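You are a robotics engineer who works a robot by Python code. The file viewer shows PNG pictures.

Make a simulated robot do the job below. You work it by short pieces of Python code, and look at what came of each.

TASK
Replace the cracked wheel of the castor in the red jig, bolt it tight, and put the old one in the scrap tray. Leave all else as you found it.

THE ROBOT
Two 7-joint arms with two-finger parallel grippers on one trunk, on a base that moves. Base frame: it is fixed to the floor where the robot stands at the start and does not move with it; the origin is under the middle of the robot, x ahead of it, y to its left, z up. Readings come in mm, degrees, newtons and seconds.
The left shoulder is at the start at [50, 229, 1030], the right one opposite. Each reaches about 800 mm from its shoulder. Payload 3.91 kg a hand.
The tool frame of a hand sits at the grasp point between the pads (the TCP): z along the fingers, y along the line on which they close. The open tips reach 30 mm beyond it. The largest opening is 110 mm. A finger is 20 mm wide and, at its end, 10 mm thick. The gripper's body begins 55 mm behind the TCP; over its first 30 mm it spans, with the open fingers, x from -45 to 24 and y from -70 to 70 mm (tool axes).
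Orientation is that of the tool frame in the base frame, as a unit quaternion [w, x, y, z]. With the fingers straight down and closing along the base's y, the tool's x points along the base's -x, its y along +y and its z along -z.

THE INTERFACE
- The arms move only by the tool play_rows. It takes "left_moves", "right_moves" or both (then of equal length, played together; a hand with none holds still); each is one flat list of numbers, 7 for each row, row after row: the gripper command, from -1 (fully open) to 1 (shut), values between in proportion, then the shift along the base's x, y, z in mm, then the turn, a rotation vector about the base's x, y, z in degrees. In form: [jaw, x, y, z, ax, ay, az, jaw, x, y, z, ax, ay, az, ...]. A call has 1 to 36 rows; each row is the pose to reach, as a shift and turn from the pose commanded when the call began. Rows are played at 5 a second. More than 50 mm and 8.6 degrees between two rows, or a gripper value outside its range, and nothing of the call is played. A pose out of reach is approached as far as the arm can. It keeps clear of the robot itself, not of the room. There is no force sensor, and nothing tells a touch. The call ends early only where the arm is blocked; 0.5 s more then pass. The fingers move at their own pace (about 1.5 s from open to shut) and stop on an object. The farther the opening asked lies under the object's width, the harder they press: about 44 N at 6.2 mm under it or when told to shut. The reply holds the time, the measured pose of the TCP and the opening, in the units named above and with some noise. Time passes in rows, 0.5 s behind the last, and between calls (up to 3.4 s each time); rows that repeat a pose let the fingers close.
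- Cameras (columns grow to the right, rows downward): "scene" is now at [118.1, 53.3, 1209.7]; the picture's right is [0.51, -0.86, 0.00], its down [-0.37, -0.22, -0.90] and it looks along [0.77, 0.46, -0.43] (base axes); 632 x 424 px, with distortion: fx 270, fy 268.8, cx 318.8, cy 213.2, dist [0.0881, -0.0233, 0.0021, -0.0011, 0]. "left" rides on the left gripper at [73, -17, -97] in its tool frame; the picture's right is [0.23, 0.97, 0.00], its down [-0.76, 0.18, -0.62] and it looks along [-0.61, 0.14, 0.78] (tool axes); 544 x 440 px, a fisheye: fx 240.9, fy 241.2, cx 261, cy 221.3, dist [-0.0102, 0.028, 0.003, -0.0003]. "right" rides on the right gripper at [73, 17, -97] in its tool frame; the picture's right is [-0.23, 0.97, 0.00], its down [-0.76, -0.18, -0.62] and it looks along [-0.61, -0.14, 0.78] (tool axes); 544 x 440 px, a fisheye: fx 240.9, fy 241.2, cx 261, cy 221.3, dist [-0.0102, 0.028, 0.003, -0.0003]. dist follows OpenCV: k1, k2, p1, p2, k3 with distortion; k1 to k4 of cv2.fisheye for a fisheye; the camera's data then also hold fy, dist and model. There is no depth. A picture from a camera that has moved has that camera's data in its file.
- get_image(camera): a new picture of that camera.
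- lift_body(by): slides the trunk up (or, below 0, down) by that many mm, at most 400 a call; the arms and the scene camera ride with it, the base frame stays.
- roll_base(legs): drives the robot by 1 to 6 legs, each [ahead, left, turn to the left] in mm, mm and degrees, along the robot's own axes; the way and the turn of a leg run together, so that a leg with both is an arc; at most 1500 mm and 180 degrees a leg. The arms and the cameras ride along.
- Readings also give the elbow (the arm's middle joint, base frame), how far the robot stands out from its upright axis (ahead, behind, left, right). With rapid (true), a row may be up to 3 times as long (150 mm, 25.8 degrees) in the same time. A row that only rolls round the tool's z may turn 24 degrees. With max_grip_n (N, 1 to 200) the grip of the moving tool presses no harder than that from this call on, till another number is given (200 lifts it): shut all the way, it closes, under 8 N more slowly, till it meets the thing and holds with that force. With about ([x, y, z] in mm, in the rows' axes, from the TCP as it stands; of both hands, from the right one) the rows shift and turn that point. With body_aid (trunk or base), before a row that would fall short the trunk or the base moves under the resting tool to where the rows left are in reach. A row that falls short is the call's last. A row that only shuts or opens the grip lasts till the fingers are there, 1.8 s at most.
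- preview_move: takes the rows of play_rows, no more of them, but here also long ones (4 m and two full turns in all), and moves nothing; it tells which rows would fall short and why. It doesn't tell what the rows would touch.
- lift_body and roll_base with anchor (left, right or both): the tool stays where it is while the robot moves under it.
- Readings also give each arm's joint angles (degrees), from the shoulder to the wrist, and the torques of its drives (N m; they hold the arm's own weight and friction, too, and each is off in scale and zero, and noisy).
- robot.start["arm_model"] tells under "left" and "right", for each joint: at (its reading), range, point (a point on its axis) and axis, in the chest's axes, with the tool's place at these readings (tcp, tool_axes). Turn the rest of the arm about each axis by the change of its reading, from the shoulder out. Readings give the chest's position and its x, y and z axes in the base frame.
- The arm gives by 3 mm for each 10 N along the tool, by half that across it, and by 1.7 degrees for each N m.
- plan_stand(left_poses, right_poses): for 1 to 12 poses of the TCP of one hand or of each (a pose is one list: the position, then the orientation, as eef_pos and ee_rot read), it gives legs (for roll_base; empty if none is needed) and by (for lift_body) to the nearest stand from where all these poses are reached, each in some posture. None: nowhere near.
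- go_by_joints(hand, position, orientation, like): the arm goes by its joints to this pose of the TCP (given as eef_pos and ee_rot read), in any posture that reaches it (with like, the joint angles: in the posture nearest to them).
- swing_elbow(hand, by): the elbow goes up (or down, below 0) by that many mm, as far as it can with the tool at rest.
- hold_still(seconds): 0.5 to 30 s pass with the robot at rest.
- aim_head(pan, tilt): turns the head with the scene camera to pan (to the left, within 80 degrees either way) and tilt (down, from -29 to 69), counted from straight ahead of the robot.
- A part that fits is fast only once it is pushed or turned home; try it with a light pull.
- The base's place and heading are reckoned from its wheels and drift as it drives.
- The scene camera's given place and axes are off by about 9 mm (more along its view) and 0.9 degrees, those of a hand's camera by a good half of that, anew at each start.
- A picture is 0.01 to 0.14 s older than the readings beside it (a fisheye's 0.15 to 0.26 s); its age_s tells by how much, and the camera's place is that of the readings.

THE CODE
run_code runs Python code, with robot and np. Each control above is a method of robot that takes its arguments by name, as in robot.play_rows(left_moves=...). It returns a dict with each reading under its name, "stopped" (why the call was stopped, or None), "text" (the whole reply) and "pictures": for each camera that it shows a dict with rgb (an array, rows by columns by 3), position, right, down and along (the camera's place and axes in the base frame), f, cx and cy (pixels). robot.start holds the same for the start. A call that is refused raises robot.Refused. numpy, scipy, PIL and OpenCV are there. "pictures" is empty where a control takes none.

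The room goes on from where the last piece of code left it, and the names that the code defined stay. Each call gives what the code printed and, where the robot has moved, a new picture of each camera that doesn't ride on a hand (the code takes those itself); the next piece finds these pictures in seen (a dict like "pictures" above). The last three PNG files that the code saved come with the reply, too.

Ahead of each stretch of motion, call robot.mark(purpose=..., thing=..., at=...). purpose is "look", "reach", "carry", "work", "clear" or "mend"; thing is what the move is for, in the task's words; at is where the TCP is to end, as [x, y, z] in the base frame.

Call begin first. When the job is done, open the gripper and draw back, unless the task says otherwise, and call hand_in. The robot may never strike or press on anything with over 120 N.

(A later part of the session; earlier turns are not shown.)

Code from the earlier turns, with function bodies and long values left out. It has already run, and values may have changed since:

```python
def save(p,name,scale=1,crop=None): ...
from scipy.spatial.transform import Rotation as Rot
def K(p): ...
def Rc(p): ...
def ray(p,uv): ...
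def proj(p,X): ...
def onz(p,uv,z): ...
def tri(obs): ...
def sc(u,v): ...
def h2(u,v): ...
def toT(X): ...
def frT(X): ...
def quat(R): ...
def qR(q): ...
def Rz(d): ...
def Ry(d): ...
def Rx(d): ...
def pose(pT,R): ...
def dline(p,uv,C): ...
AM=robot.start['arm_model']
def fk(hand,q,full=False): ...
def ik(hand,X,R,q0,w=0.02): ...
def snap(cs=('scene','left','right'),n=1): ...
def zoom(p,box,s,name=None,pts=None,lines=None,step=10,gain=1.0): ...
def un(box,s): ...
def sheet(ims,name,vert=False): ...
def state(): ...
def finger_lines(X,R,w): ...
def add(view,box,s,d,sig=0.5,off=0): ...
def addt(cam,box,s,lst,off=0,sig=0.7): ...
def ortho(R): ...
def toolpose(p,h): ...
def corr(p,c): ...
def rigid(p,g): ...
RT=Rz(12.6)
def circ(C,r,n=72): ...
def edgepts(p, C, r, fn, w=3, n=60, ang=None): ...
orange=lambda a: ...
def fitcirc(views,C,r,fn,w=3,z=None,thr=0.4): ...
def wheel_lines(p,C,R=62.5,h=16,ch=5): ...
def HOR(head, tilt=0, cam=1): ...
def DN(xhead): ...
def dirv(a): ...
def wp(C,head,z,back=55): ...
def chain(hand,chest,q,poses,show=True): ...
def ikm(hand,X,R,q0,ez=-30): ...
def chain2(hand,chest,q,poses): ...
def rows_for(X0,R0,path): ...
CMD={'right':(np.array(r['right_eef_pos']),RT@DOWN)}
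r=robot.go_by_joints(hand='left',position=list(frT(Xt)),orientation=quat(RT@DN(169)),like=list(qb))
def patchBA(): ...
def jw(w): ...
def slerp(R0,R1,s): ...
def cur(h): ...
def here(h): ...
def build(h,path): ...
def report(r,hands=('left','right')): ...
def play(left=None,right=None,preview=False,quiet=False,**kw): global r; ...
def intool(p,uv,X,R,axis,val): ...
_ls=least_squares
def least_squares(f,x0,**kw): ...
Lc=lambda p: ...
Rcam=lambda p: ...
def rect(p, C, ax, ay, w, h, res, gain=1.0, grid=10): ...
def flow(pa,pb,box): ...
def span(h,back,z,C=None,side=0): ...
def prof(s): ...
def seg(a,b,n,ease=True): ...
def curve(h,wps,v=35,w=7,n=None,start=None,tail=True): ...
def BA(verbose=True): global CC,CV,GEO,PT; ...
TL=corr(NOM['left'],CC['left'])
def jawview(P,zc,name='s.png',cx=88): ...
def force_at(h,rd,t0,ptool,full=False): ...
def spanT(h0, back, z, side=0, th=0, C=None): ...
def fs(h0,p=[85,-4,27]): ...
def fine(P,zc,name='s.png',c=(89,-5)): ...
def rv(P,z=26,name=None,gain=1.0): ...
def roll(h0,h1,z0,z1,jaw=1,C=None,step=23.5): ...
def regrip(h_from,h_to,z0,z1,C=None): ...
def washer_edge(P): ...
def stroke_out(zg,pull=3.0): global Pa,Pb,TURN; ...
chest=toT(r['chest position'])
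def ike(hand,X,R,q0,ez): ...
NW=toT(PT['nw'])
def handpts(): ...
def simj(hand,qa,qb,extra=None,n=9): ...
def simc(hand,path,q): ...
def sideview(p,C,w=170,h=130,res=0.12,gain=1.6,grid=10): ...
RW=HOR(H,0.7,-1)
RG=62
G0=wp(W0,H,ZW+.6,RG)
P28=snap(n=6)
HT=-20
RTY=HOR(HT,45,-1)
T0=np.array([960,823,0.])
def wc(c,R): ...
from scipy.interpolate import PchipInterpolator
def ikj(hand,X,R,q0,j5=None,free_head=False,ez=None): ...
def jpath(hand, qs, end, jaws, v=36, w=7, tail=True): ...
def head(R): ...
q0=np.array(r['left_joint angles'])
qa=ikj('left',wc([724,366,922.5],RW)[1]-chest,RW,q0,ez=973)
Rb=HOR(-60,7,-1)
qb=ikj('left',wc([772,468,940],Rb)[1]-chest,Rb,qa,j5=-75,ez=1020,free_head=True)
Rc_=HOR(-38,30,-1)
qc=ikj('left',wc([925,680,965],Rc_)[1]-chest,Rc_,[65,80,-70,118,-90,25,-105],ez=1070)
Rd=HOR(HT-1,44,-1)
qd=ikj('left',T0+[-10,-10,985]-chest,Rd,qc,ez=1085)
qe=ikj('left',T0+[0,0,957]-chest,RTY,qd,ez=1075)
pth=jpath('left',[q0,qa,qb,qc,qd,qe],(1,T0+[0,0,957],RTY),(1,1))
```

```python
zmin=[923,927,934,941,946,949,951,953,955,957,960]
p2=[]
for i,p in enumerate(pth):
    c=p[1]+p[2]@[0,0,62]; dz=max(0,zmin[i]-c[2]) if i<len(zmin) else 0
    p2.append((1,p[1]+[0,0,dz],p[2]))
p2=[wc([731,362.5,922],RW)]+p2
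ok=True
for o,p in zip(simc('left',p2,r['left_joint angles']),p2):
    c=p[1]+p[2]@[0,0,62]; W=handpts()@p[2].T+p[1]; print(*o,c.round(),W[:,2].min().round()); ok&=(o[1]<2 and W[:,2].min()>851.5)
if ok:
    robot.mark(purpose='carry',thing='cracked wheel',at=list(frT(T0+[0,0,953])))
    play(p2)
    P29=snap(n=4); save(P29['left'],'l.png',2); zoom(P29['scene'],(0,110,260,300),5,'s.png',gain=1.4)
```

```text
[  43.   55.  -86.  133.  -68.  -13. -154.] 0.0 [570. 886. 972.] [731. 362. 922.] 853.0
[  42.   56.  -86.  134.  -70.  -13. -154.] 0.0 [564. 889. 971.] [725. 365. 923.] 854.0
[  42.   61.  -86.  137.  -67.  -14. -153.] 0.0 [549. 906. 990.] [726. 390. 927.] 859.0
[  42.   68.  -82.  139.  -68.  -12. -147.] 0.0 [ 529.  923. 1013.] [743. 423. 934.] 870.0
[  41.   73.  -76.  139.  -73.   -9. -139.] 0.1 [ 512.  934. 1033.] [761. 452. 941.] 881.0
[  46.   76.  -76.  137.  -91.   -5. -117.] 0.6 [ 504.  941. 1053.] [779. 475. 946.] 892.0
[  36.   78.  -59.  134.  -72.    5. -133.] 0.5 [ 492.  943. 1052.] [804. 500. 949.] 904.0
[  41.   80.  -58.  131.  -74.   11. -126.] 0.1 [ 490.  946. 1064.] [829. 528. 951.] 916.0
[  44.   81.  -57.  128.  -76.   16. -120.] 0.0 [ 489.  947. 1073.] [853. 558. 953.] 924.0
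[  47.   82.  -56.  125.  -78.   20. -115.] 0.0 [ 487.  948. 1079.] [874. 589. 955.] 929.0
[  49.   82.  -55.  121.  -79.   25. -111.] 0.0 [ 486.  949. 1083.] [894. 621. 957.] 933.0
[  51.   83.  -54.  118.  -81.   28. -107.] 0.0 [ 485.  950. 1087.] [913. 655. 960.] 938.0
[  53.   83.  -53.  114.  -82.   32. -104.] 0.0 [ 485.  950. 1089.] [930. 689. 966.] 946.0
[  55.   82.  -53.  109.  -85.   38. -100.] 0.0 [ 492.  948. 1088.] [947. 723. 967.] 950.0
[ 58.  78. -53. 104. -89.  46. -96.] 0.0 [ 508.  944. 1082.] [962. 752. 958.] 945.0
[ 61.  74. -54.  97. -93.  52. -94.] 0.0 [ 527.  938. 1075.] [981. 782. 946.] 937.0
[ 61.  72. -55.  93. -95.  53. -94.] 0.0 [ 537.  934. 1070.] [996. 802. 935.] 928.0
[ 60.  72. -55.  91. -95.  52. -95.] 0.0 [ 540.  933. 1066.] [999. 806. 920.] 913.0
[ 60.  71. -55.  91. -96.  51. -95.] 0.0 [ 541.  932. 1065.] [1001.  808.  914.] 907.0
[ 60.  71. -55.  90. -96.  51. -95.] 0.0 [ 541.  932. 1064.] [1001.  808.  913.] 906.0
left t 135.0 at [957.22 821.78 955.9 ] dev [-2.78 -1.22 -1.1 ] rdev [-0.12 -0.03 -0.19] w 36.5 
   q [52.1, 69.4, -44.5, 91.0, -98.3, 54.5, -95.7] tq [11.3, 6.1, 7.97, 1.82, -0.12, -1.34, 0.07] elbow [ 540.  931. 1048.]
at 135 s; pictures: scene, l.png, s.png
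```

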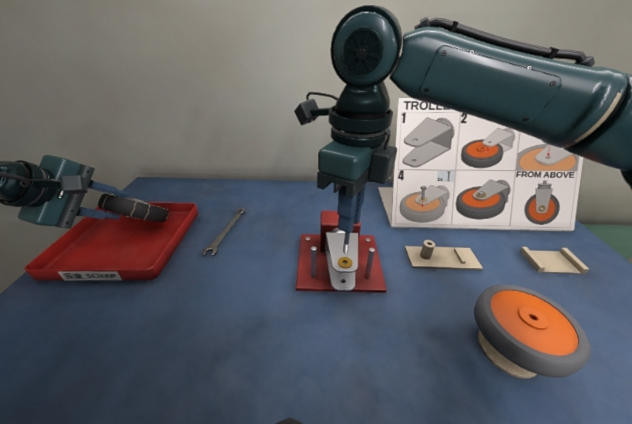

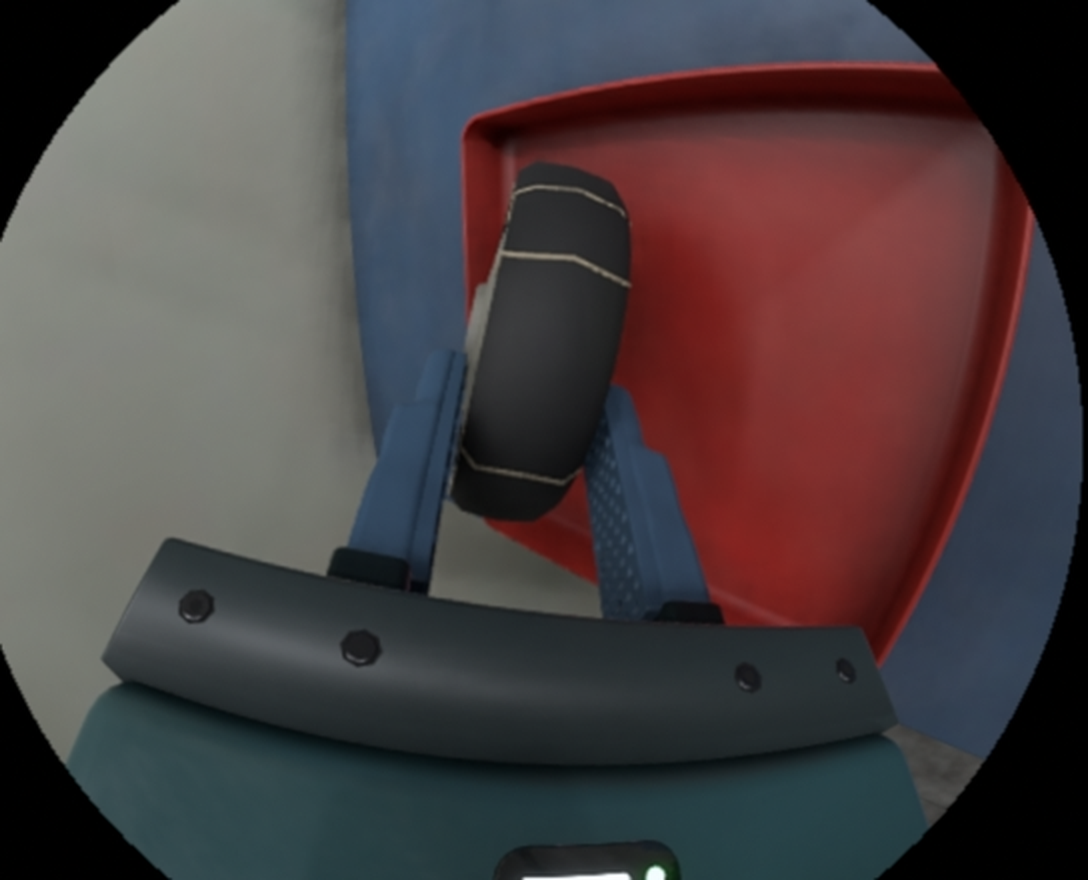

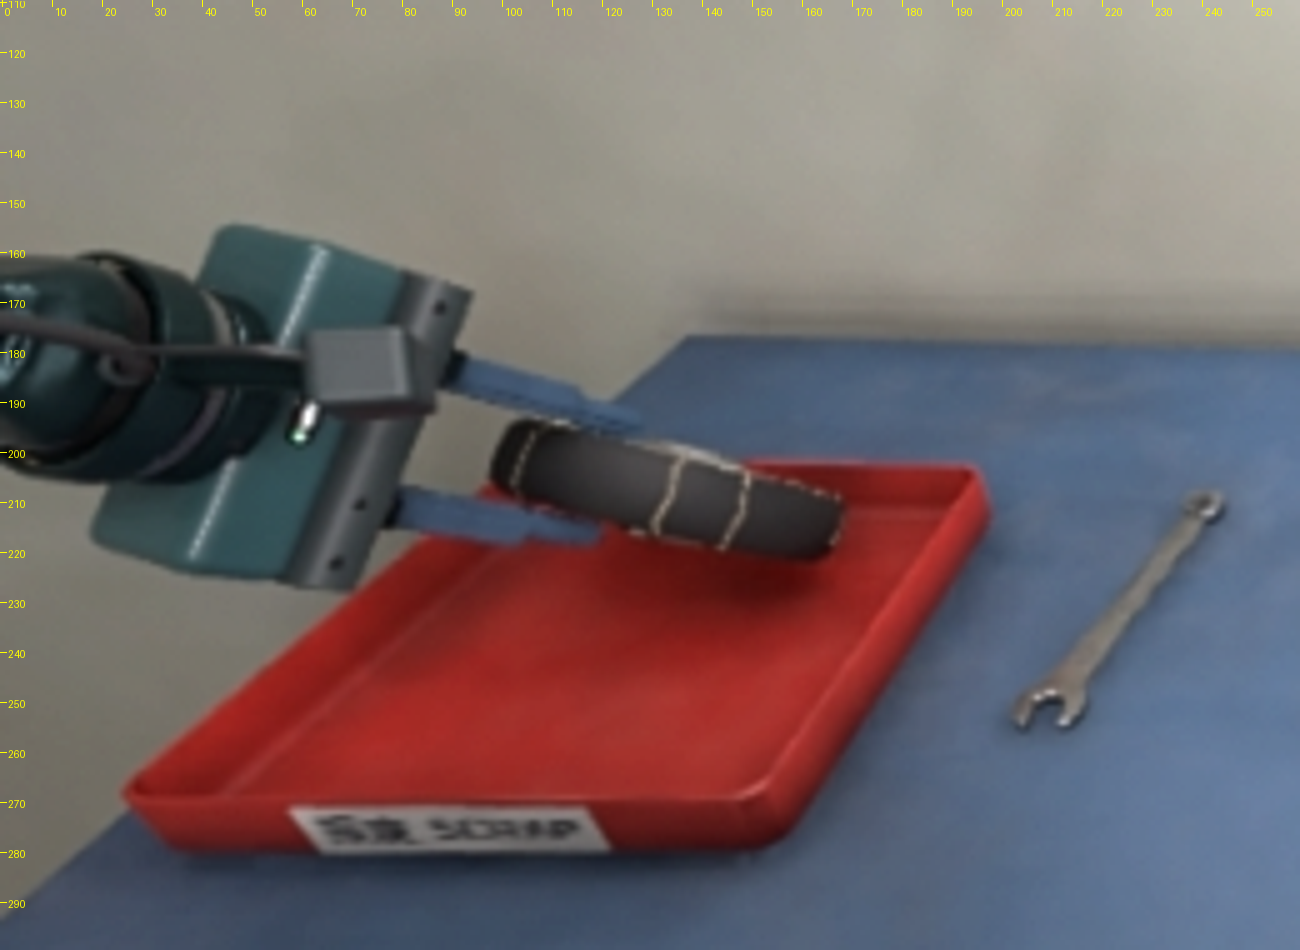

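```python
dT=dirv(HT)
def TP(w,b,z): return (jw(w) if w else 1,T0-b*dT+[0,0,z],RTY)
robot.mark(purpose='carry',thing='cracked wheel',at=list(frT(TP(100,48,924)[1])))
play([TP(0,0,954),TP(0,0,952.5),TP(44,0,952.5),TP(58,0,952),TP(72,1,950),TP(86,3,946),TP(98,6,940),TP(100,11,933),TP(100,18,927),TP(100,27,924.5),TP(100,37,924),TP(100,45,924),TP(100,49,924.5)])
P30=snap(n=4); save(P30['left'],'l.png',2); zoom(P30['scene'],(0,130,220,300),5,'s.png',gain=1.4)
```

```text
left t 138.8 at [914.49 839.22 923.7 ] dev [ 0.54 -0.54 -0.8 ] rdev [ 0.07  0.07 -0.13] w 100.1 
   q [42.0, 79.5, -44.9, 98.0, -93.1, 44.0, -96.9] tq [8.75, 7.31, 7.04, 0.93, -0.01, -0.72, 0.06] elbow [ 492.  946. 1067.]
at 139 s; pictures: scene, l.png, s.png
```

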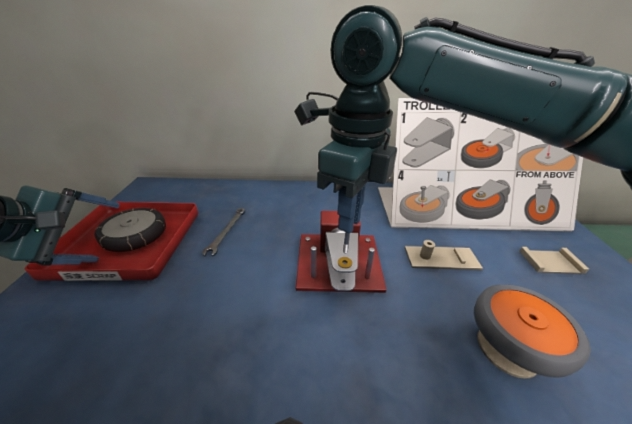

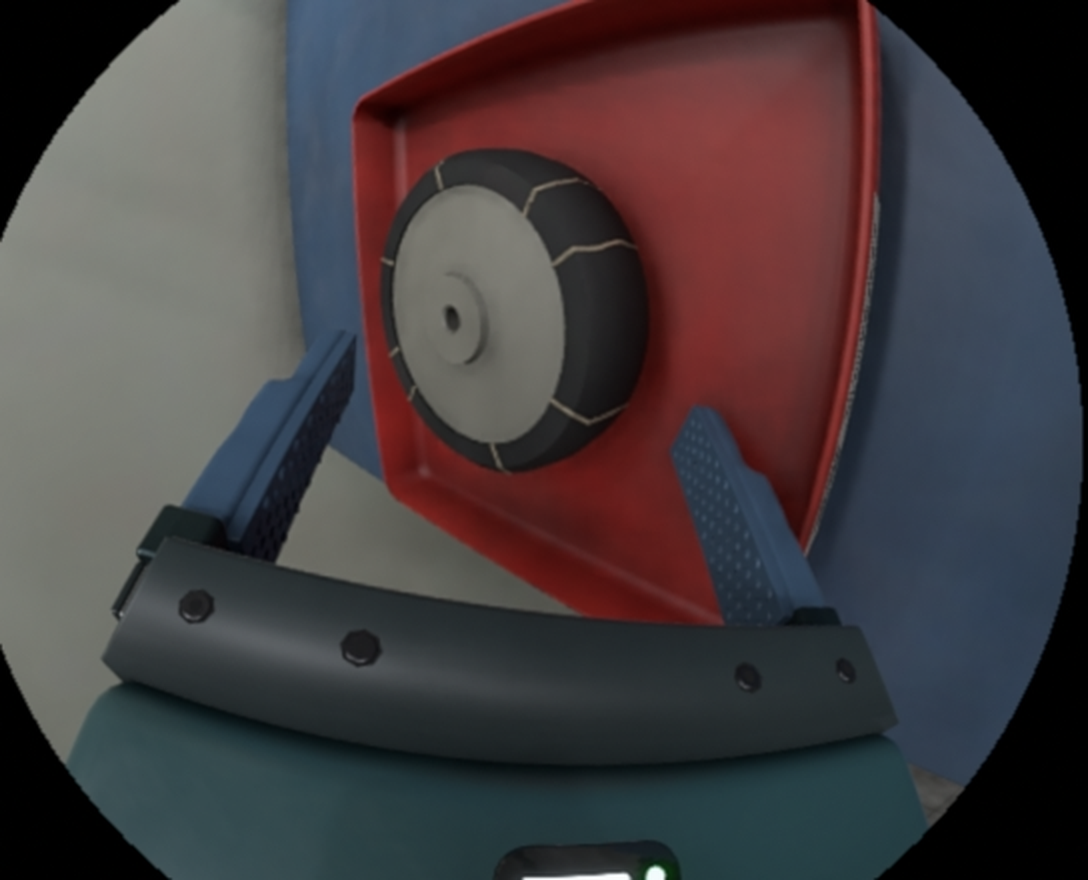

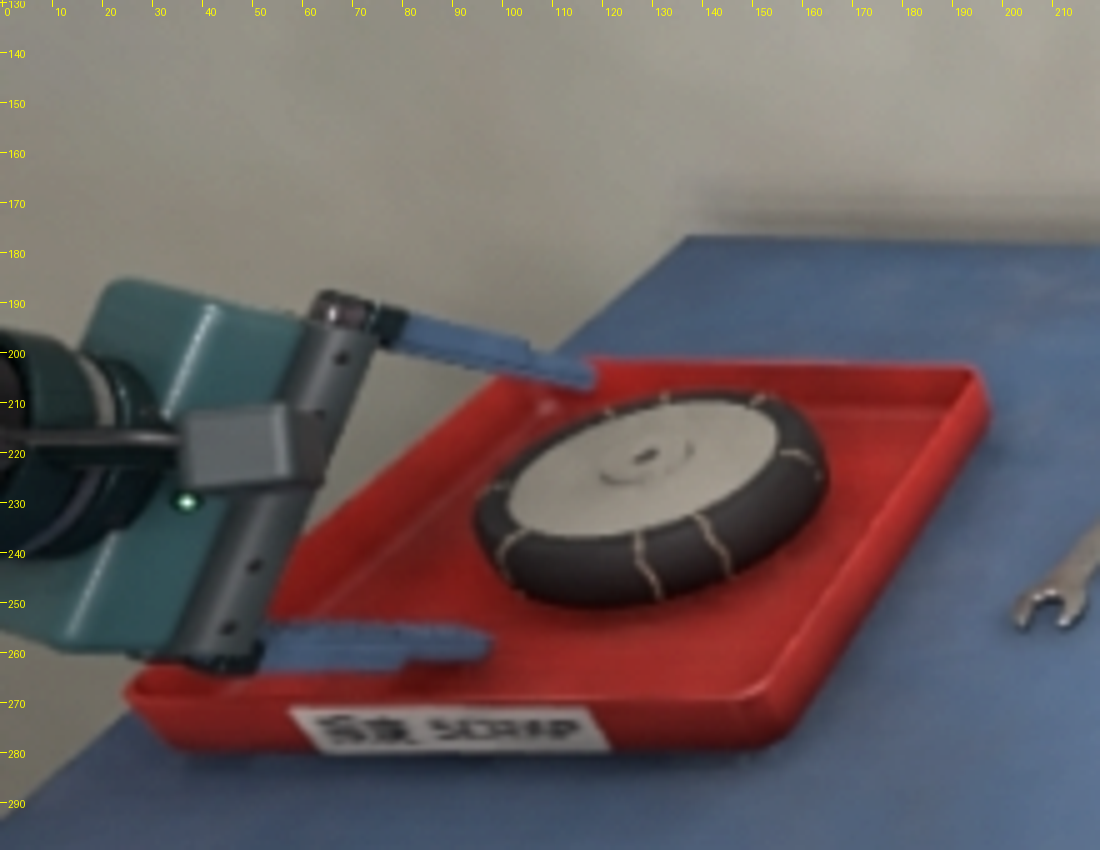

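```python
HN=-78
q0=np.array(r['left_joint angles']); X0=cur('left')[0]
qa=ikj('left',X0+[-3,-8,45]-chest,HOR(HT-1,43,-1),q0,ez=1085)
qb=ikj('left',np.array([850,660,990])-chest,HOR(-45,24,-1),qa,ez=1085,j5=-85,free_head=True)
qc=ikj('left',np.array([725,480,960])-chest,HOR(-68,6,-1),[55,70,-90,135,-80,-12,-130],ez=1045,j5=-80,free_head=True)
qd=ikj('left',np.array([700,330,938])-chest,HOR(-77,3,-1),qc,ez=1040)
Rn=HOR(HN,1.5,-1); Xn=wp(NW,HN,923,108)
qe=ikj('left',Xn-chest,Rn,qd,ez=1035)
print(np.array([q0,qa,qb,qc,qd,qe]))
pth=jpath('left',[q0,qa,qb,qc,qd,qe],(1,Xn,Rn),(jw(100),jw(60)),v=40)
pth=[(jw(max(60,100-12*i)),p[1],p[2]) for i,p in enumerate(pth)]
play(pth,preview=True)
for o,p in zip(simc('left',pth,r['left_joint angles']),pth):
    W=handpts()@p[2].T+p[1]; print(*o,p[1].round(),round(head(p[2])),W[W[:,2].argmin()].round(),'nmax',W[:,0].max().round())
```

```text
[[  42.    79.5  -44.9   98.   -93.1   44.   -96.9]
 [  50.    81.9  -48.2  100.7  -90.4   46.2  -95.9]
 [  41.9   83.7  -48.7  123.8  -85.    21.7 -103.8]
 [  58.1   69.4  -89.3  138.1  -80.    -6.  -129. ]
 [  76.1   33.3 -113.2  127.6  -55.4  -26.9 -149.6]
 [  77.     9.4 -114.1  109.4  -51.2  -33.3 -145.4]]
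22 rows every row is in reach
[ 43.  80. -44.  98. -93.  45. -96.] 0.0 [ 493.  947. 1072.] [915. 840. 938.] -20 [904. 834. 887.] nmax 966.0
[ 45.  81. -43. 100. -92.  47. -96.] 0.0 [ 490.  948. 1079.] [913. 835. 967.] -20 [903. 828. 916.] nmax 964.0
[ 44.  82. -43. 105. -90.  44. -97.] 0.0 [ 485.  949. 1081.] [901. 798. 968.] -26 [901. 808. 917.] nmax 951.0
[ 42.  82. -43. 111. -89.  39. -98.] 0.0 [ 482.  949. 1081.] [890. 760. 968.] -31 [893. 768. 916.] nmax 938.0
[  40.   83.  -44.  115.  -88.   33. -100.] 0.0 [ 480.  950. 1081.] [877. 722. 970.] -36 [884. 729. 919.] nmax 922.0
[  38.   83.  -44.  120.  -87.   27. -101.] 0.0 [ 478.  950. 1081.] [862. 686. 978.] -41 [873. 689. 926.] nmax 904.0
[  37.   83.  -44.  124.  -86.   21. -104.] 0.0 [ 478.  950. 1081.] [849. 655. 992.] -44 [850. 641. 942.] nmax 887.0
[  36.   82.  -44.  128.  -85.   16. -107.] 0.0 [ 481.  949. 1073.] [831. 622. 997.] -48 [765. 662. 947.] nmax 866.0
[  33.   79.  -46.  131.  -86.   13. -110.] 0.0 [ 486.  946. 1060.] [810. 589. 989.] -53 [749. 632. 936.] nmax 842.0
[  31.   76.  -48.  134.  -87.   11. -113.] 0.0 [ 492.  942. 1044.] [787. 558. 979.] -57 [730. 604. 923.] nmax 816.0
[  29.   73.  -50.  136.  -90.    9. -115.] 0.0 [ 498.  936. 1026.] [763. 529. 969.] -61 [710. 576. 910.] nmax 790.0
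[  27.   69.  -53.  138.  -94.    8. -116.] 0.0 [ 504.  927. 1004.] [738. 499. 961.] -66 [752. 576. 899.] nmax 762.0
[  23.   61.  -53.  138. -102.    9. -115.] 0.1 [512. 907. 966.] [720. 464. 961.] -69 [677. 512. 895.] nmax 744.0
[  21.   50.  -52.  136. -111.   13. -111.] 0.1 [521. 873. 921.] [713. 426. 958.] -71 [672. 472. 890.] nmax 739.0
[  20.   41.  -53.  133. -118.   19. -109.] 0.0 [531. 834. 886.] [708. 387. 950.] -74 [736. 455. 881.] nmax 737.0
[  20.   32.  -55.  129. -124.   24. -108.] 0.0 [540. 796. 863.] [704. 349. 940.] -76 [666. 400. 873.] nmax 735.0
[  21.   25.  -57.  125. -127.   26. -107.] 0.0 [548. 758. 847.] [698. 310. 936.] -78 [730. 377. 869.] nmax 731.0
[  22.   17.  -59.  119. -131.   27. -108.] 0.0 [555. 719. 836.] [702. 272. 930.] -78 [667. 323. 862.] nmax 736.0
[  22.   12.  -61.  114. -133.   26. -108.] 0.0 [560. 690. 832.] [708. 243. 925.] -78 [673. 294. 857.] nmax 741.0
[  23.    9.  -61.  111. -134.   26. -109.] 0.0 [562. 674. 831.] [710. 225. 923.] -78 [675. 276. 855.] nmax 743.0
[  23.    7.  -62.  110. -134.   25. -109.] 0.0 [563. 667. 830.] [711. 218. 923.] -78 [676. 269. 855.] nmax 744.0
[  23.    7.  -62.  109. -134.   25. -109.] 0.0 [564. 665. 830.] [711. 217. 923.] -78 [743. 282. 854.] nmax 744.0
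at 139 s; pictures: scene
```

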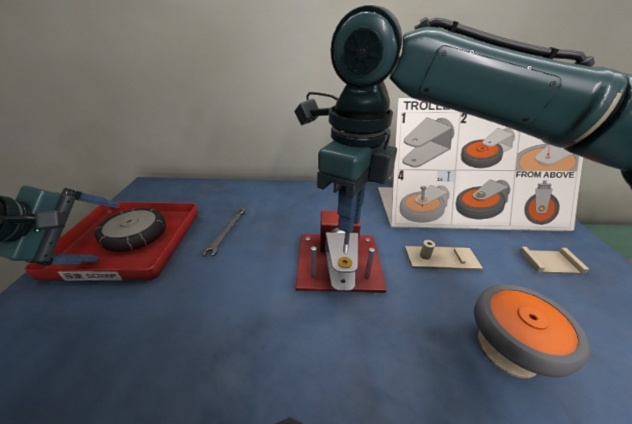

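```python
Xa=X0+[-3,-8,60]; Ra=HOR(HT-1,43,-1); qa=ikj('left',Xa-chest,Ra,q0,ez=1085)
Xd=np.array([700,300,965.]); Rd=HOR(-78,3,-1); qd=ikj('left',Xd-chest,Rd,qd,ez=1060); print(qa,qd)
simj('left',qa,qd,n=13)
```

```text
[ 49.9  81.6 -45.3 100.8 -90.3  49.  -95.6] [  80.9   27.1 -111.6  127.   -44.8  -28.7 -153.7]
[911. 832. 984.] z [ 0.7 -0.3 -0.7] low [908. 843. 933.] elbow [ 490.  949. 1085.]
[921. 765. 974.] z [ 0.7 -0.4 -0.6] low [924. 773. 922.] elbow [ 510.  943. 1071.]
[924. 699. 969.] z [ 0.6 -0.6 -0.5] low [930. 702. 917.] elbow [ 531.  935. 1059.]
[919. 635. 970.] z [ 0.6 -0.7 -0.4] low [929. 632. 918.] elbow [ 552.  925. 1049.]
[907. 575. 973.] z [ 0.5 -0.8 -0.3] low [894. 660. 922.] elbow [ 574.  913. 1042.]
[890. 520. 978.] z [ 0.5 -0.8 -0.2] low [888. 601. 921.] elbow [ 595.  900. 1037.]
[868. 470. 984.] z [ 0.4 -0.9 -0.2] low [875. 547. 921.] elbow [ 615.  885. 1034.]
[843. 427. 989.] z [ 0.4 -0.9 -0.1] low [857. 499. 922.] elbow [ 635.  868. 1034.]
[815. 389. 991.] z [ 0.3 -0.9 -0.1] low [835. 458. 921.] elbow [ 654.  850. 1035.]
[787. 358. 990.] z [ 0.3 -1.  -0. ] low [810. 424. 919.] elbow [ 672.  831. 1039.]
[757. 332. 986.] z [ 0.2 -1.  -0. ] low [784. 397. 915.] elbow [ 688.  811. 1044.]
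[728. 313. 978.] z [ 0.2 -1.  -0. ] low [757. 378. 908.] elbow [ 702.  790. 1051.]
[700. 300. 965.] z [ 0.2 -1.  -0.1] low [732. 367. 898.] elbow [ 715.  769. 1060.]
at 139 s; pictures: none, as the robot has not moved
```

```python
Xc=np.array([730,475,965.]); Rc2=HOR(-68,2,-1); qc=ikj('left',Xc-chest,Rc2,qc,ez=1085); print(qc)
simj('left',qa,qc,n=9)
p2=curve('left',[(jw(60),[708,350,942],HOR(-75,2,-1)),(jw(60),Xn,Rn)],start=(jw(60),Xc,Rc2),v=38)
for o,p in zip(simc('left',p2,qc),p2):
    W=handpts()@p[2].T+p[1]; print(*o,p[1].round(),round(head(p[2])),W[W[:,2].argmin()].round(),'nmax',W[:,0].max().round())
```

```text
[  82.8   65.2 -117.5  136.3  -91.4  -20.4 -114.8]
[911. 832. 984.] z [ 0.7 -0.3 -0.7] low [908. 843. 933.] elbow [ 490.  949. 1085.]
[915. 774. 969.] z [ 0.7 -0.4 -0.6] low [908. 767. 917.] elbow [ 500.  946. 1079.]
[909. 715. 957.] z [ 0.7 -0.5 -0.6] low [905. 707. 905.] elbow [ 512.  943. 1075.]
[894. 659. 949.] z [ 0.7 -0.6 -0.5] low [893. 648. 898.] elbow [ 523.  939. 1073.]
[871. 606. 946.] z [ 0.6 -0.7 -0.4] low [872. 593. 895.] elbow [ 535.  935. 1072.]
[840. 560. 946.] z [ 0.6 -0.8 -0.3] low [780. 609. 895.] elbow [ 546.  931. 1073.]
[805. 523. 949.] z [ 0.5 -0.8 -0.2] low [752. 572. 892.] elbow [ 558.  927. 1075.]
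[768. 494. 956.] z [ 0.4 -0.9 -0.1] low [720. 542. 892.] elbow [ 569.  922. 1079.]
[730. 475. 965.] z [ 0.4 -0.9 -0. ] low [750. 545. 897.] elbow [ 579.  918. 1085.]
[  82.   63. -117.  136.  -87.  -21. -120.] 0.0 [ 591.  911. 1081.] [727. 463. 963.] -69 [748. 533. 895.] nmax 750.0
[  82.   57. -118.  136.  -78.  -24. -129.] 0.1 [ 617.  893. 1076.] [720. 438. 958.] -70 [743. 507. 890.] nmax 745.0
[  82.   48. -119.  134.  -69.  -27. -137.] 0.0 [ 651.  863. 1071.] [713. 404. 951.] -72 [738. 472. 883.] nmax 740.0
[  81.   40. -119.  131.  -64.  -30. -141.] 0.0 [ 679.  830. 1065.] [709. 370. 945.] -74 [736. 437. 877.] nmax 737.0
[  81.   32. -118.  127.  -59.  -32. -143.] 0.0 [ 701.  795. 1059.] [708. 335. 940.] -75 [737. 402. 872.] nmax 738.0
[  80.   25. -117.  123.  -56.  -34. -145.] 0.0 [ 717.  759. 1052.] [708. 301. 934.] -76 [738. 367. 866.] nmax 739.0
[  79.   18. -116.  118.  -53.  -34. -146.] 0.0 [ 728.  724. 1046.] [709. 266. 929.] -77 [740. 332. 861.] nmax 741.0
[  78.   13. -115.  114.  -52.  -34. -146.] 0.0 [ 732.  698. 1040.] [710. 240. 926.] -77 [741. 305. 857.] nmax 742.0
[  77.   11. -115.  111.  -51.  -34. -145.] 0.0 [ 734.  683. 1037.] [711. 224. 924.] -78 [743. 289. 855.] nmax 743.0
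[  77.   10. -114.  110.  -51.  -33. -145.] 0.0 [ 734.  677. 1036.] [711. 218. 923.] -78 [743. 283. 855.] nmax 744.0
[  77.    9. -114.  109.  -51.  -33. -145.] 0.0 [ 734.  676. 1036.] [711. 217. 923.] -78 [743. 282. 854.] nmax 744.0
at 139 s; pictures: none, as the robot has not moved
```

```python
robot.mark(purpose='clear',thing='cracked wheel',at=list(frT(Xa)))
play([(jw(w),X0+s*(Xa-X0),slerp(RTY,Ra,s)) for w,s in ((96,.15),(82,.45),(68,.78),(60,1))])
robot.mark(purpose='reach',thing='new wheel',at=list(frT(wp(NW,HN,921,62))))
r=robot.go_by_joints(hand='left',position=list(frT(Xc)),orientation=quat(RT@Rc2),like=list(qc)); CMD['left']=(frT(Xc),RT@Rc2); report(r,['left'])
if not r['stopped'] and toT(r['left_elbow'])[2]>1030:
    play(curve('left',[(jw(60),[708,350,942],HOR(-75,2,-1)),(jw(60),Xn+[0,0,1],Rn)],v=38))
P31=snap(n=8); save(P31['left'],'l.png',2)
Lp=Lc(P31['left']); sideview(Lp,frT(NW+[0,0,920]),170,160,0.15,1.6).save('s.png'); print(toT(toolpose(P31['left'],'left')[0]))
```

```text
left t 140.1 at [911.27 830.31 984.9 ] dev [ 0.32 -1.45  0.4 ] rdev [0.24 0.17 0.26] w 60.0 
   q [46.8, 81.0, -41.1, 101.0, -91.4, 50.3, -95.0] tq [8.13, 7.02, 7.05, 0.59, 0.06, -0.81, -0.01] elbow [ 490.  947. 1080.]
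left t 142.6 at [729.23 474.76 965.8 ] dev [-0.77 -0.24  0.8 ] rdev [0.1  0.22 0.3 ] w 60.0 
   q [79.8, 66.3, -113.0, 137.1, -89.4, -18.0, -116.6] tq [6.91, -0.17, 4.99, 2.84, -0.31, -0.85, 0.11] elbow [ 575.  919. 1072.]
left t 145.1 at [712.84 215.8  924.6 ] dev [ 1.61 -0.8   0.6 ] rdev [ 0.24  0.   -0.09] w 60.0 
   q [75.2, 10.5, -111.5, 109.8, -49.1, -31.0, -149.1] tq [11.77, -2.12, 6.1, 2.53, -0.42, -0.64, 0.03] elbow [ 731.  680. 1023.]
[711.6 216.9 923.4]
at 145 s; pictures: scene, l.png, s.png
```

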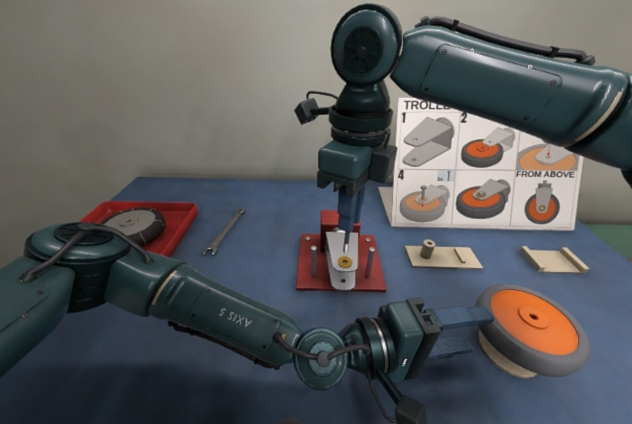

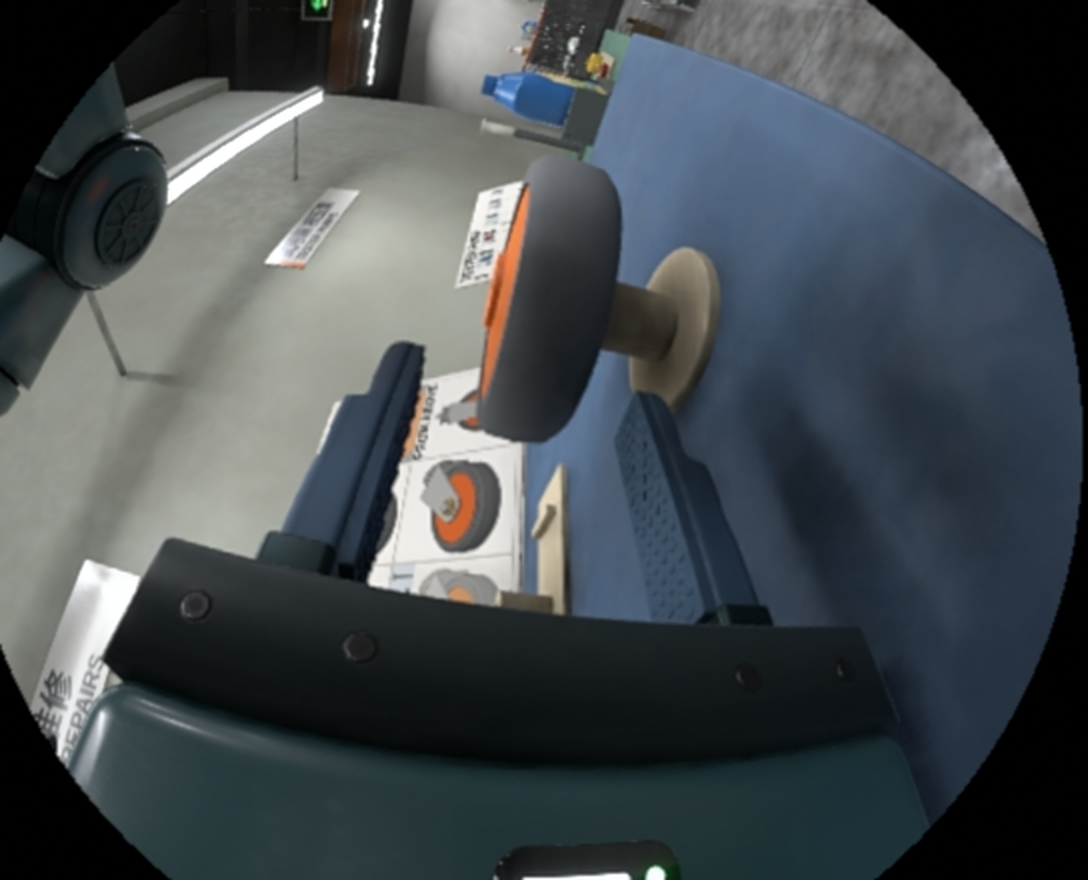

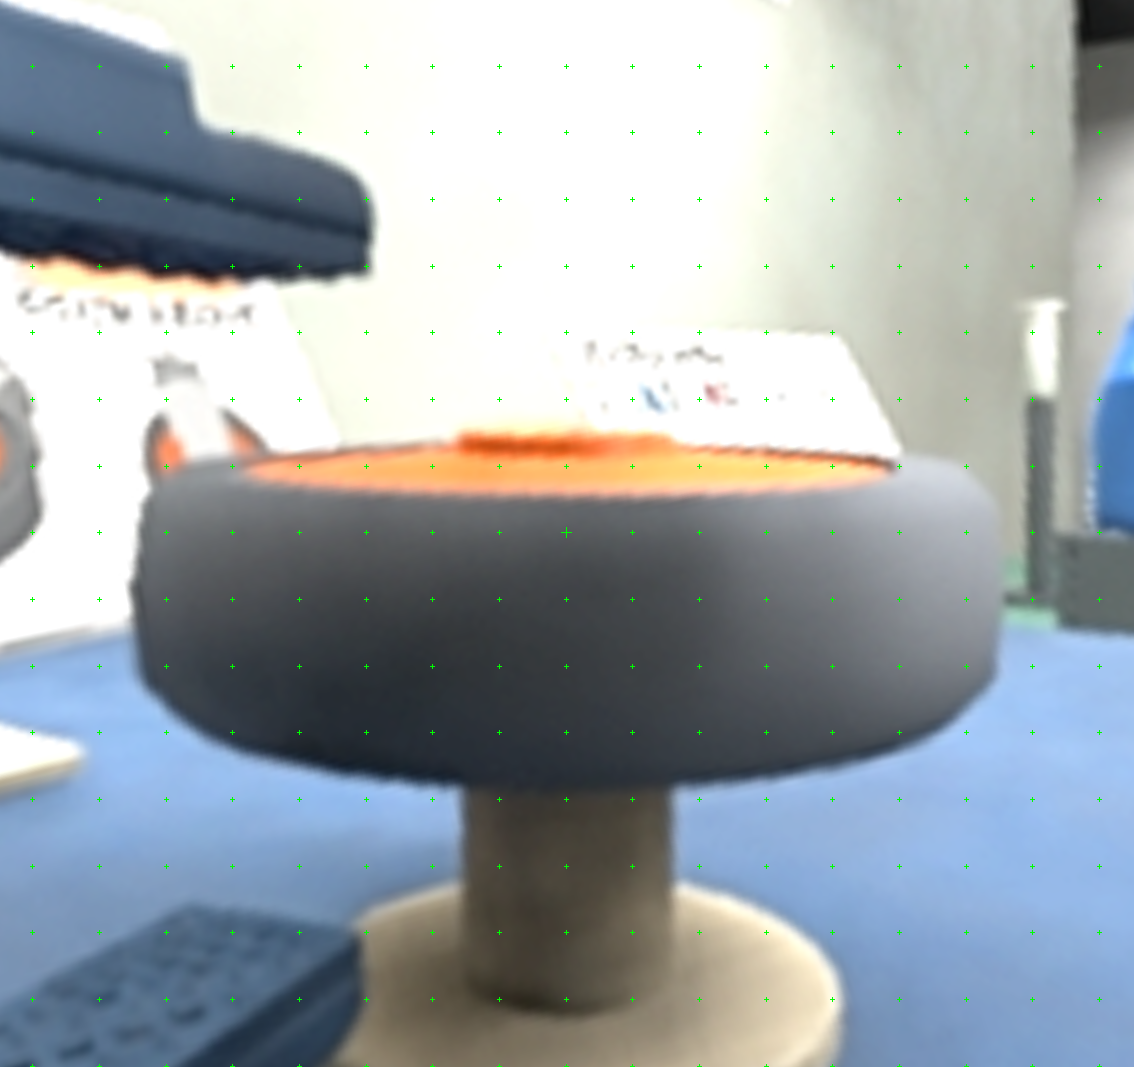

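```python
RN=HOR(HN,0.7,-1); GN=wp(NW,HN,921.2,RG)
play(curve('left',[(jw(58),wp(NW,HN,922,85),HOR(HN,1,-1)),(jw(56),GN,RN)],v=16))
tb=np.array(r['left_joint torques'])
play([(jw(50),GN,RN),(jw(44),GN,RN),(jw(38),GN,RN),(1,GN,RN),(1,GN,RN)])
P32=snap(n=6); print(force_at('left',r,tb,[0,0,62]))
sheet([zoom(P28['left'],(200,70,360,290),4,gain=2),zoom(P32['left'],(200,70,360,290),4,gain=1.4)],'l.png')
```

```text
left t 147.0 at [720.64 171.84 920.7 ] dev [-0.16  0.24 -0.5 ] rdev [ 0.13  0.26 -0.18] w 56.5 
   q [73.0, 2.9, -109.4, 100.5, -49.9, -29.2, -147.4] tq [11.4, -1.83, 6.5, 2.28, -0.42, -0.66, 0.04] elbow [ 732.  638. 1009.]
left t 148.3 at [721.66 170.89 919.3 ] dev [ 0.86 -0.71 -1.9 ] rdev [ 0.13  0.26 -0.18] w 36.5 
   q [73.0, 3.0, -109.4, 100.4, -50.0, -29.0, -147.3] tq [11.34, -2.38, 6.97, 2.26, -0.5, -0.64, 0.07] elbow [ 732.  638. 1009.]
(array([ 0.1, -2.1,  0.4]), array([ 0.3, -0.2, -0.2,  0.2,  0.3, -0.1, -0.7]))
at 148 s; pictures: scene, l.png
```

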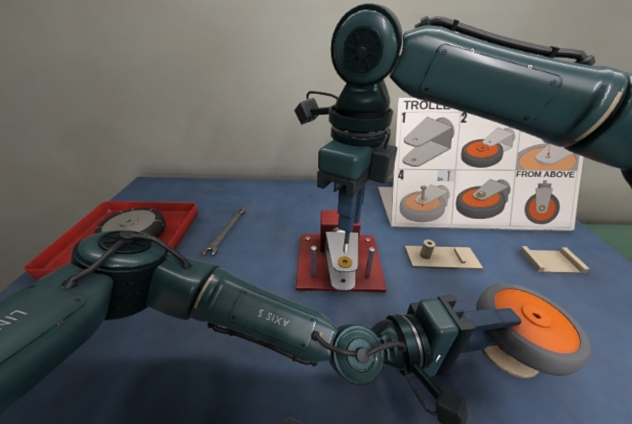

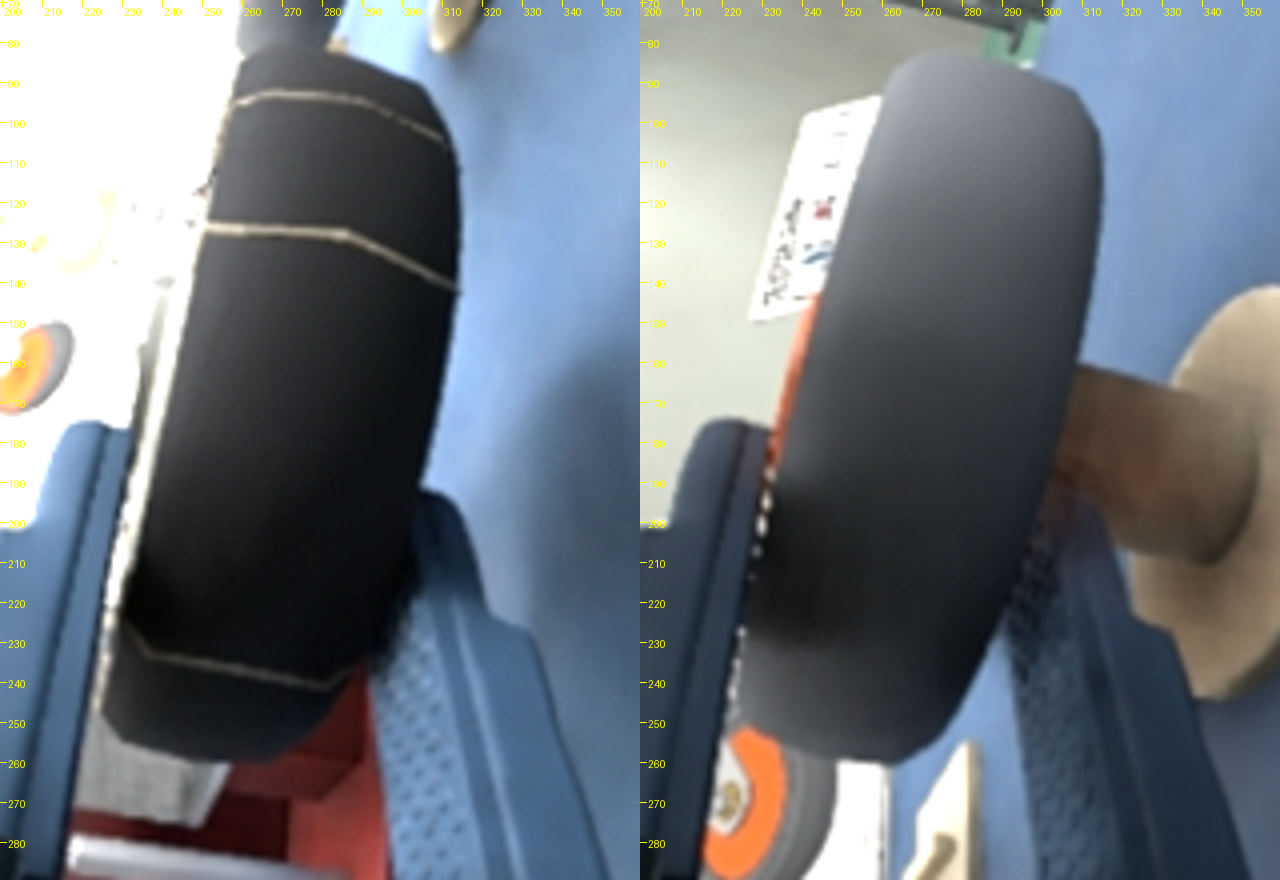

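```python
robot.mark(purpose='carry',thing='new wheel',at=list(frT(G0)))
pth=curve('left',[(1,GN+[0,1,14],RN),(1,GN+[-6,40,24],HOR(-77,.7,-1)),(1,G0+[-94,-55,10],HOR(-70,.7,-1)),(1,G0+[-88,0,0],RW)],v=32)
play(pth+[pth[-1]])
P33=snap(n=8); save(P33['left'],'l.png',2); sheet([zoom(P28['right'],(130,90,300,250),4),zoom(P33['right'],(130,90,300,250),4)],'r.png')
sheet([zoom(P28['left'],(200,70,360,310),4,gain=2),zoom(P33['left'],(200,70,360,310),4,gain=1.4)],'s.png')
```

```text
left t 151.0 at [701.99 419.37 919.5 ] dev [-0.59  0.18 -2.1 ] rdev [ 0.23 -0.03 -0.06] w 36.5 
   q [73.8, 50.5, -119.9, 134.3, -73.9, -32.2, -140.4] tq [9.6, 0.11, 5.56, 4.5, -0.66, -1.11, 0.0] elbow [ 633.  875. 1041.]
at 151 s; pictures: scene, l.png, r.png, s.png
```

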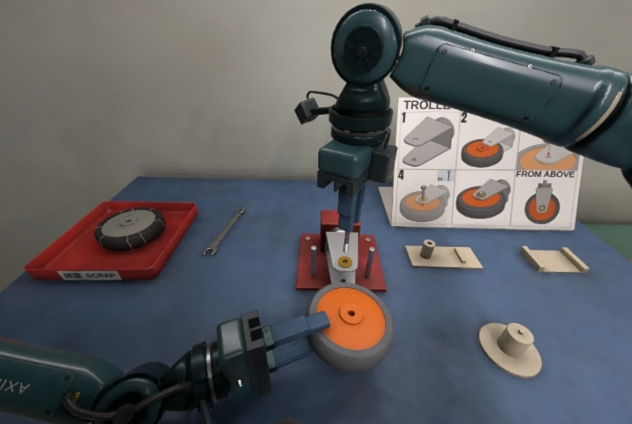

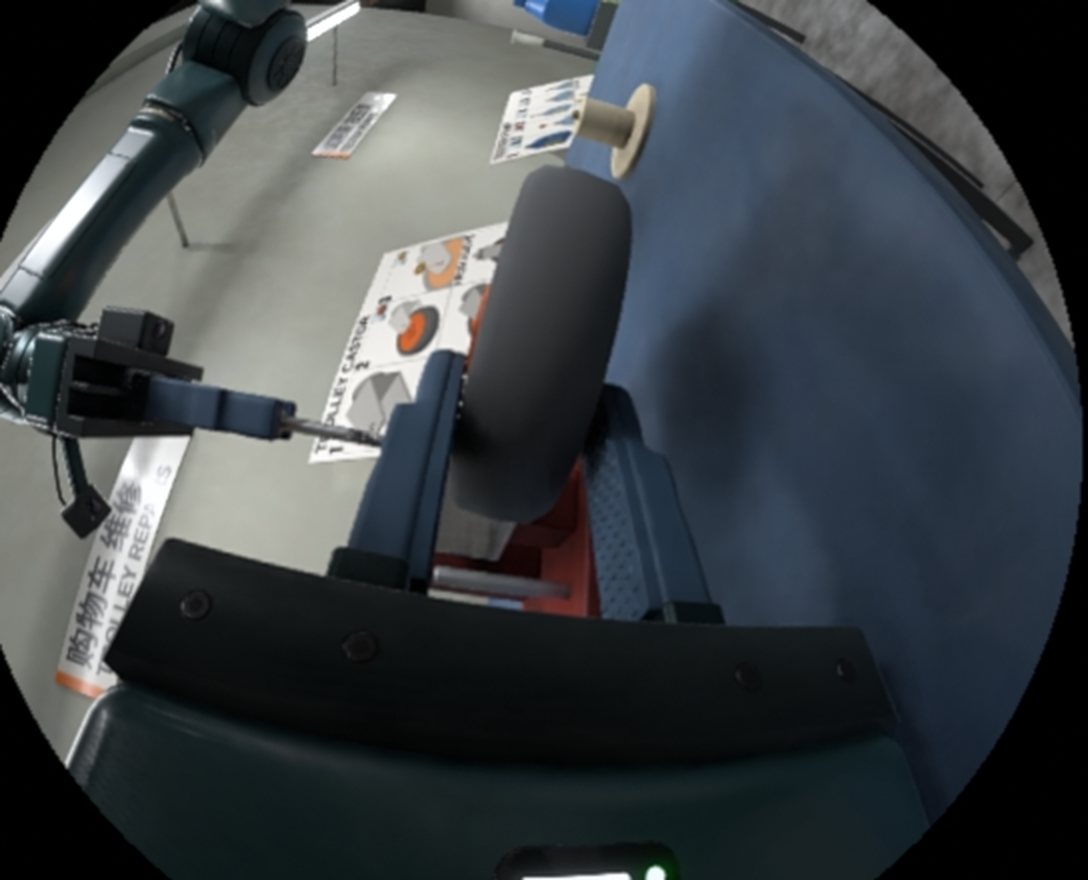

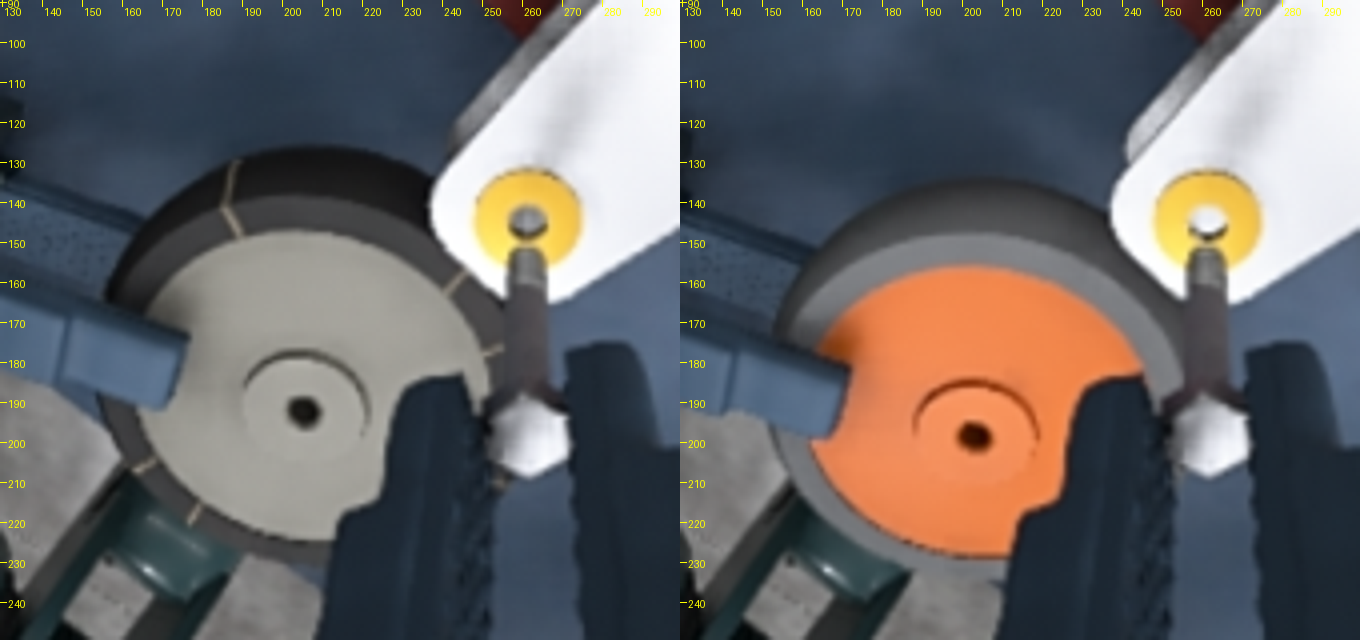

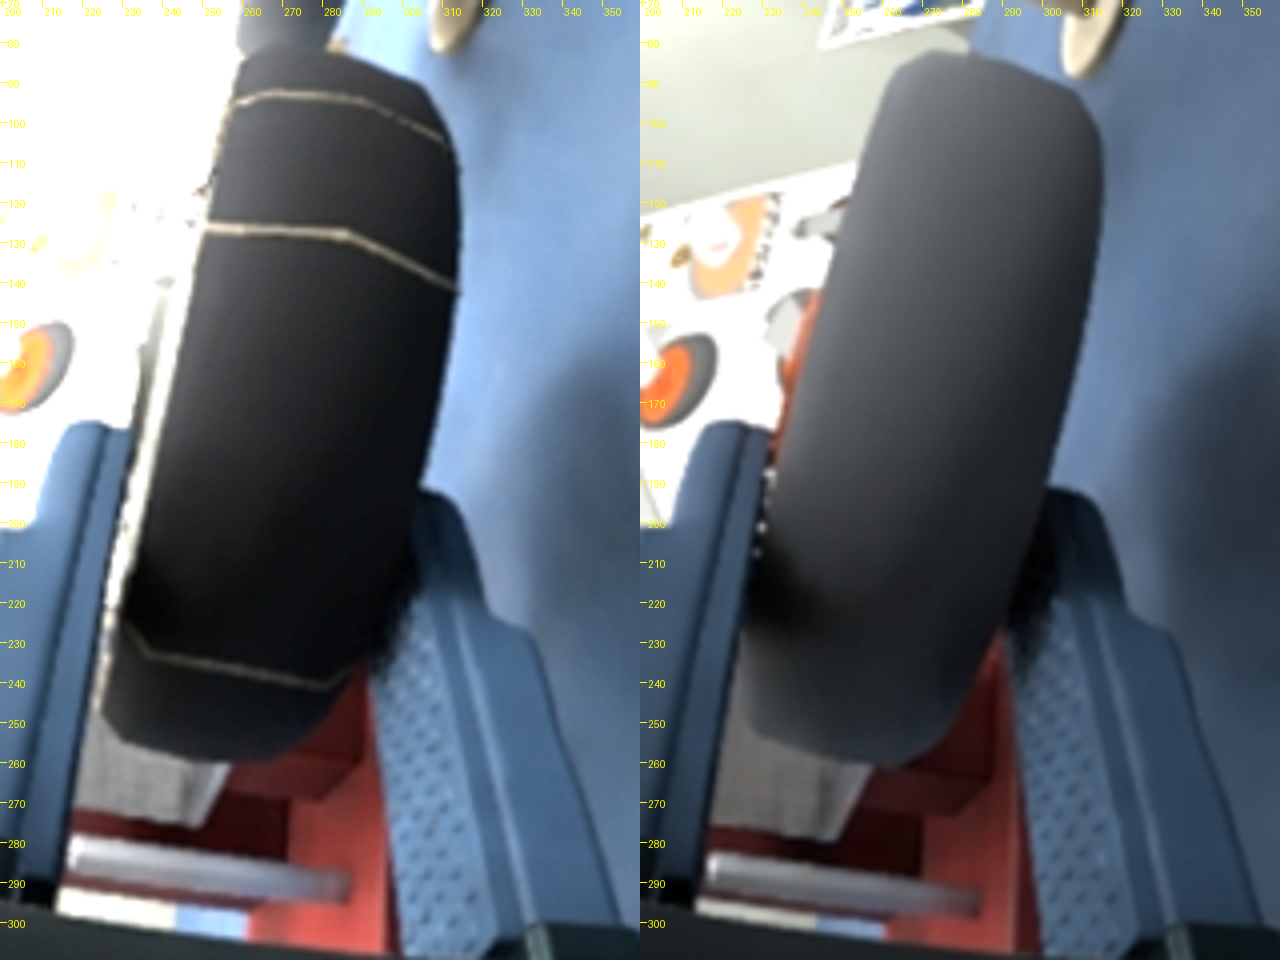

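```python
def toolside(P,gain):
    p=dict(TL,rgb=P['left']['rgb']); C=np.array([0,0,62.]); d=C-p['position']; d[1]=0; d/=np.linalg.norm(d)
    return rect(p,C,np.cross(d,[0,-1,0]),[0,-1,0],150,76,0.11,gain,10)
sheet([toolside(P28,2.2),toolside(P33,1.3)],'s.png',True)
zoom(P33['left'],(220,75,325,270),7,'l.png',gain=1.3)
```

```text
at 151 s; pictures: s.png, l.png
```

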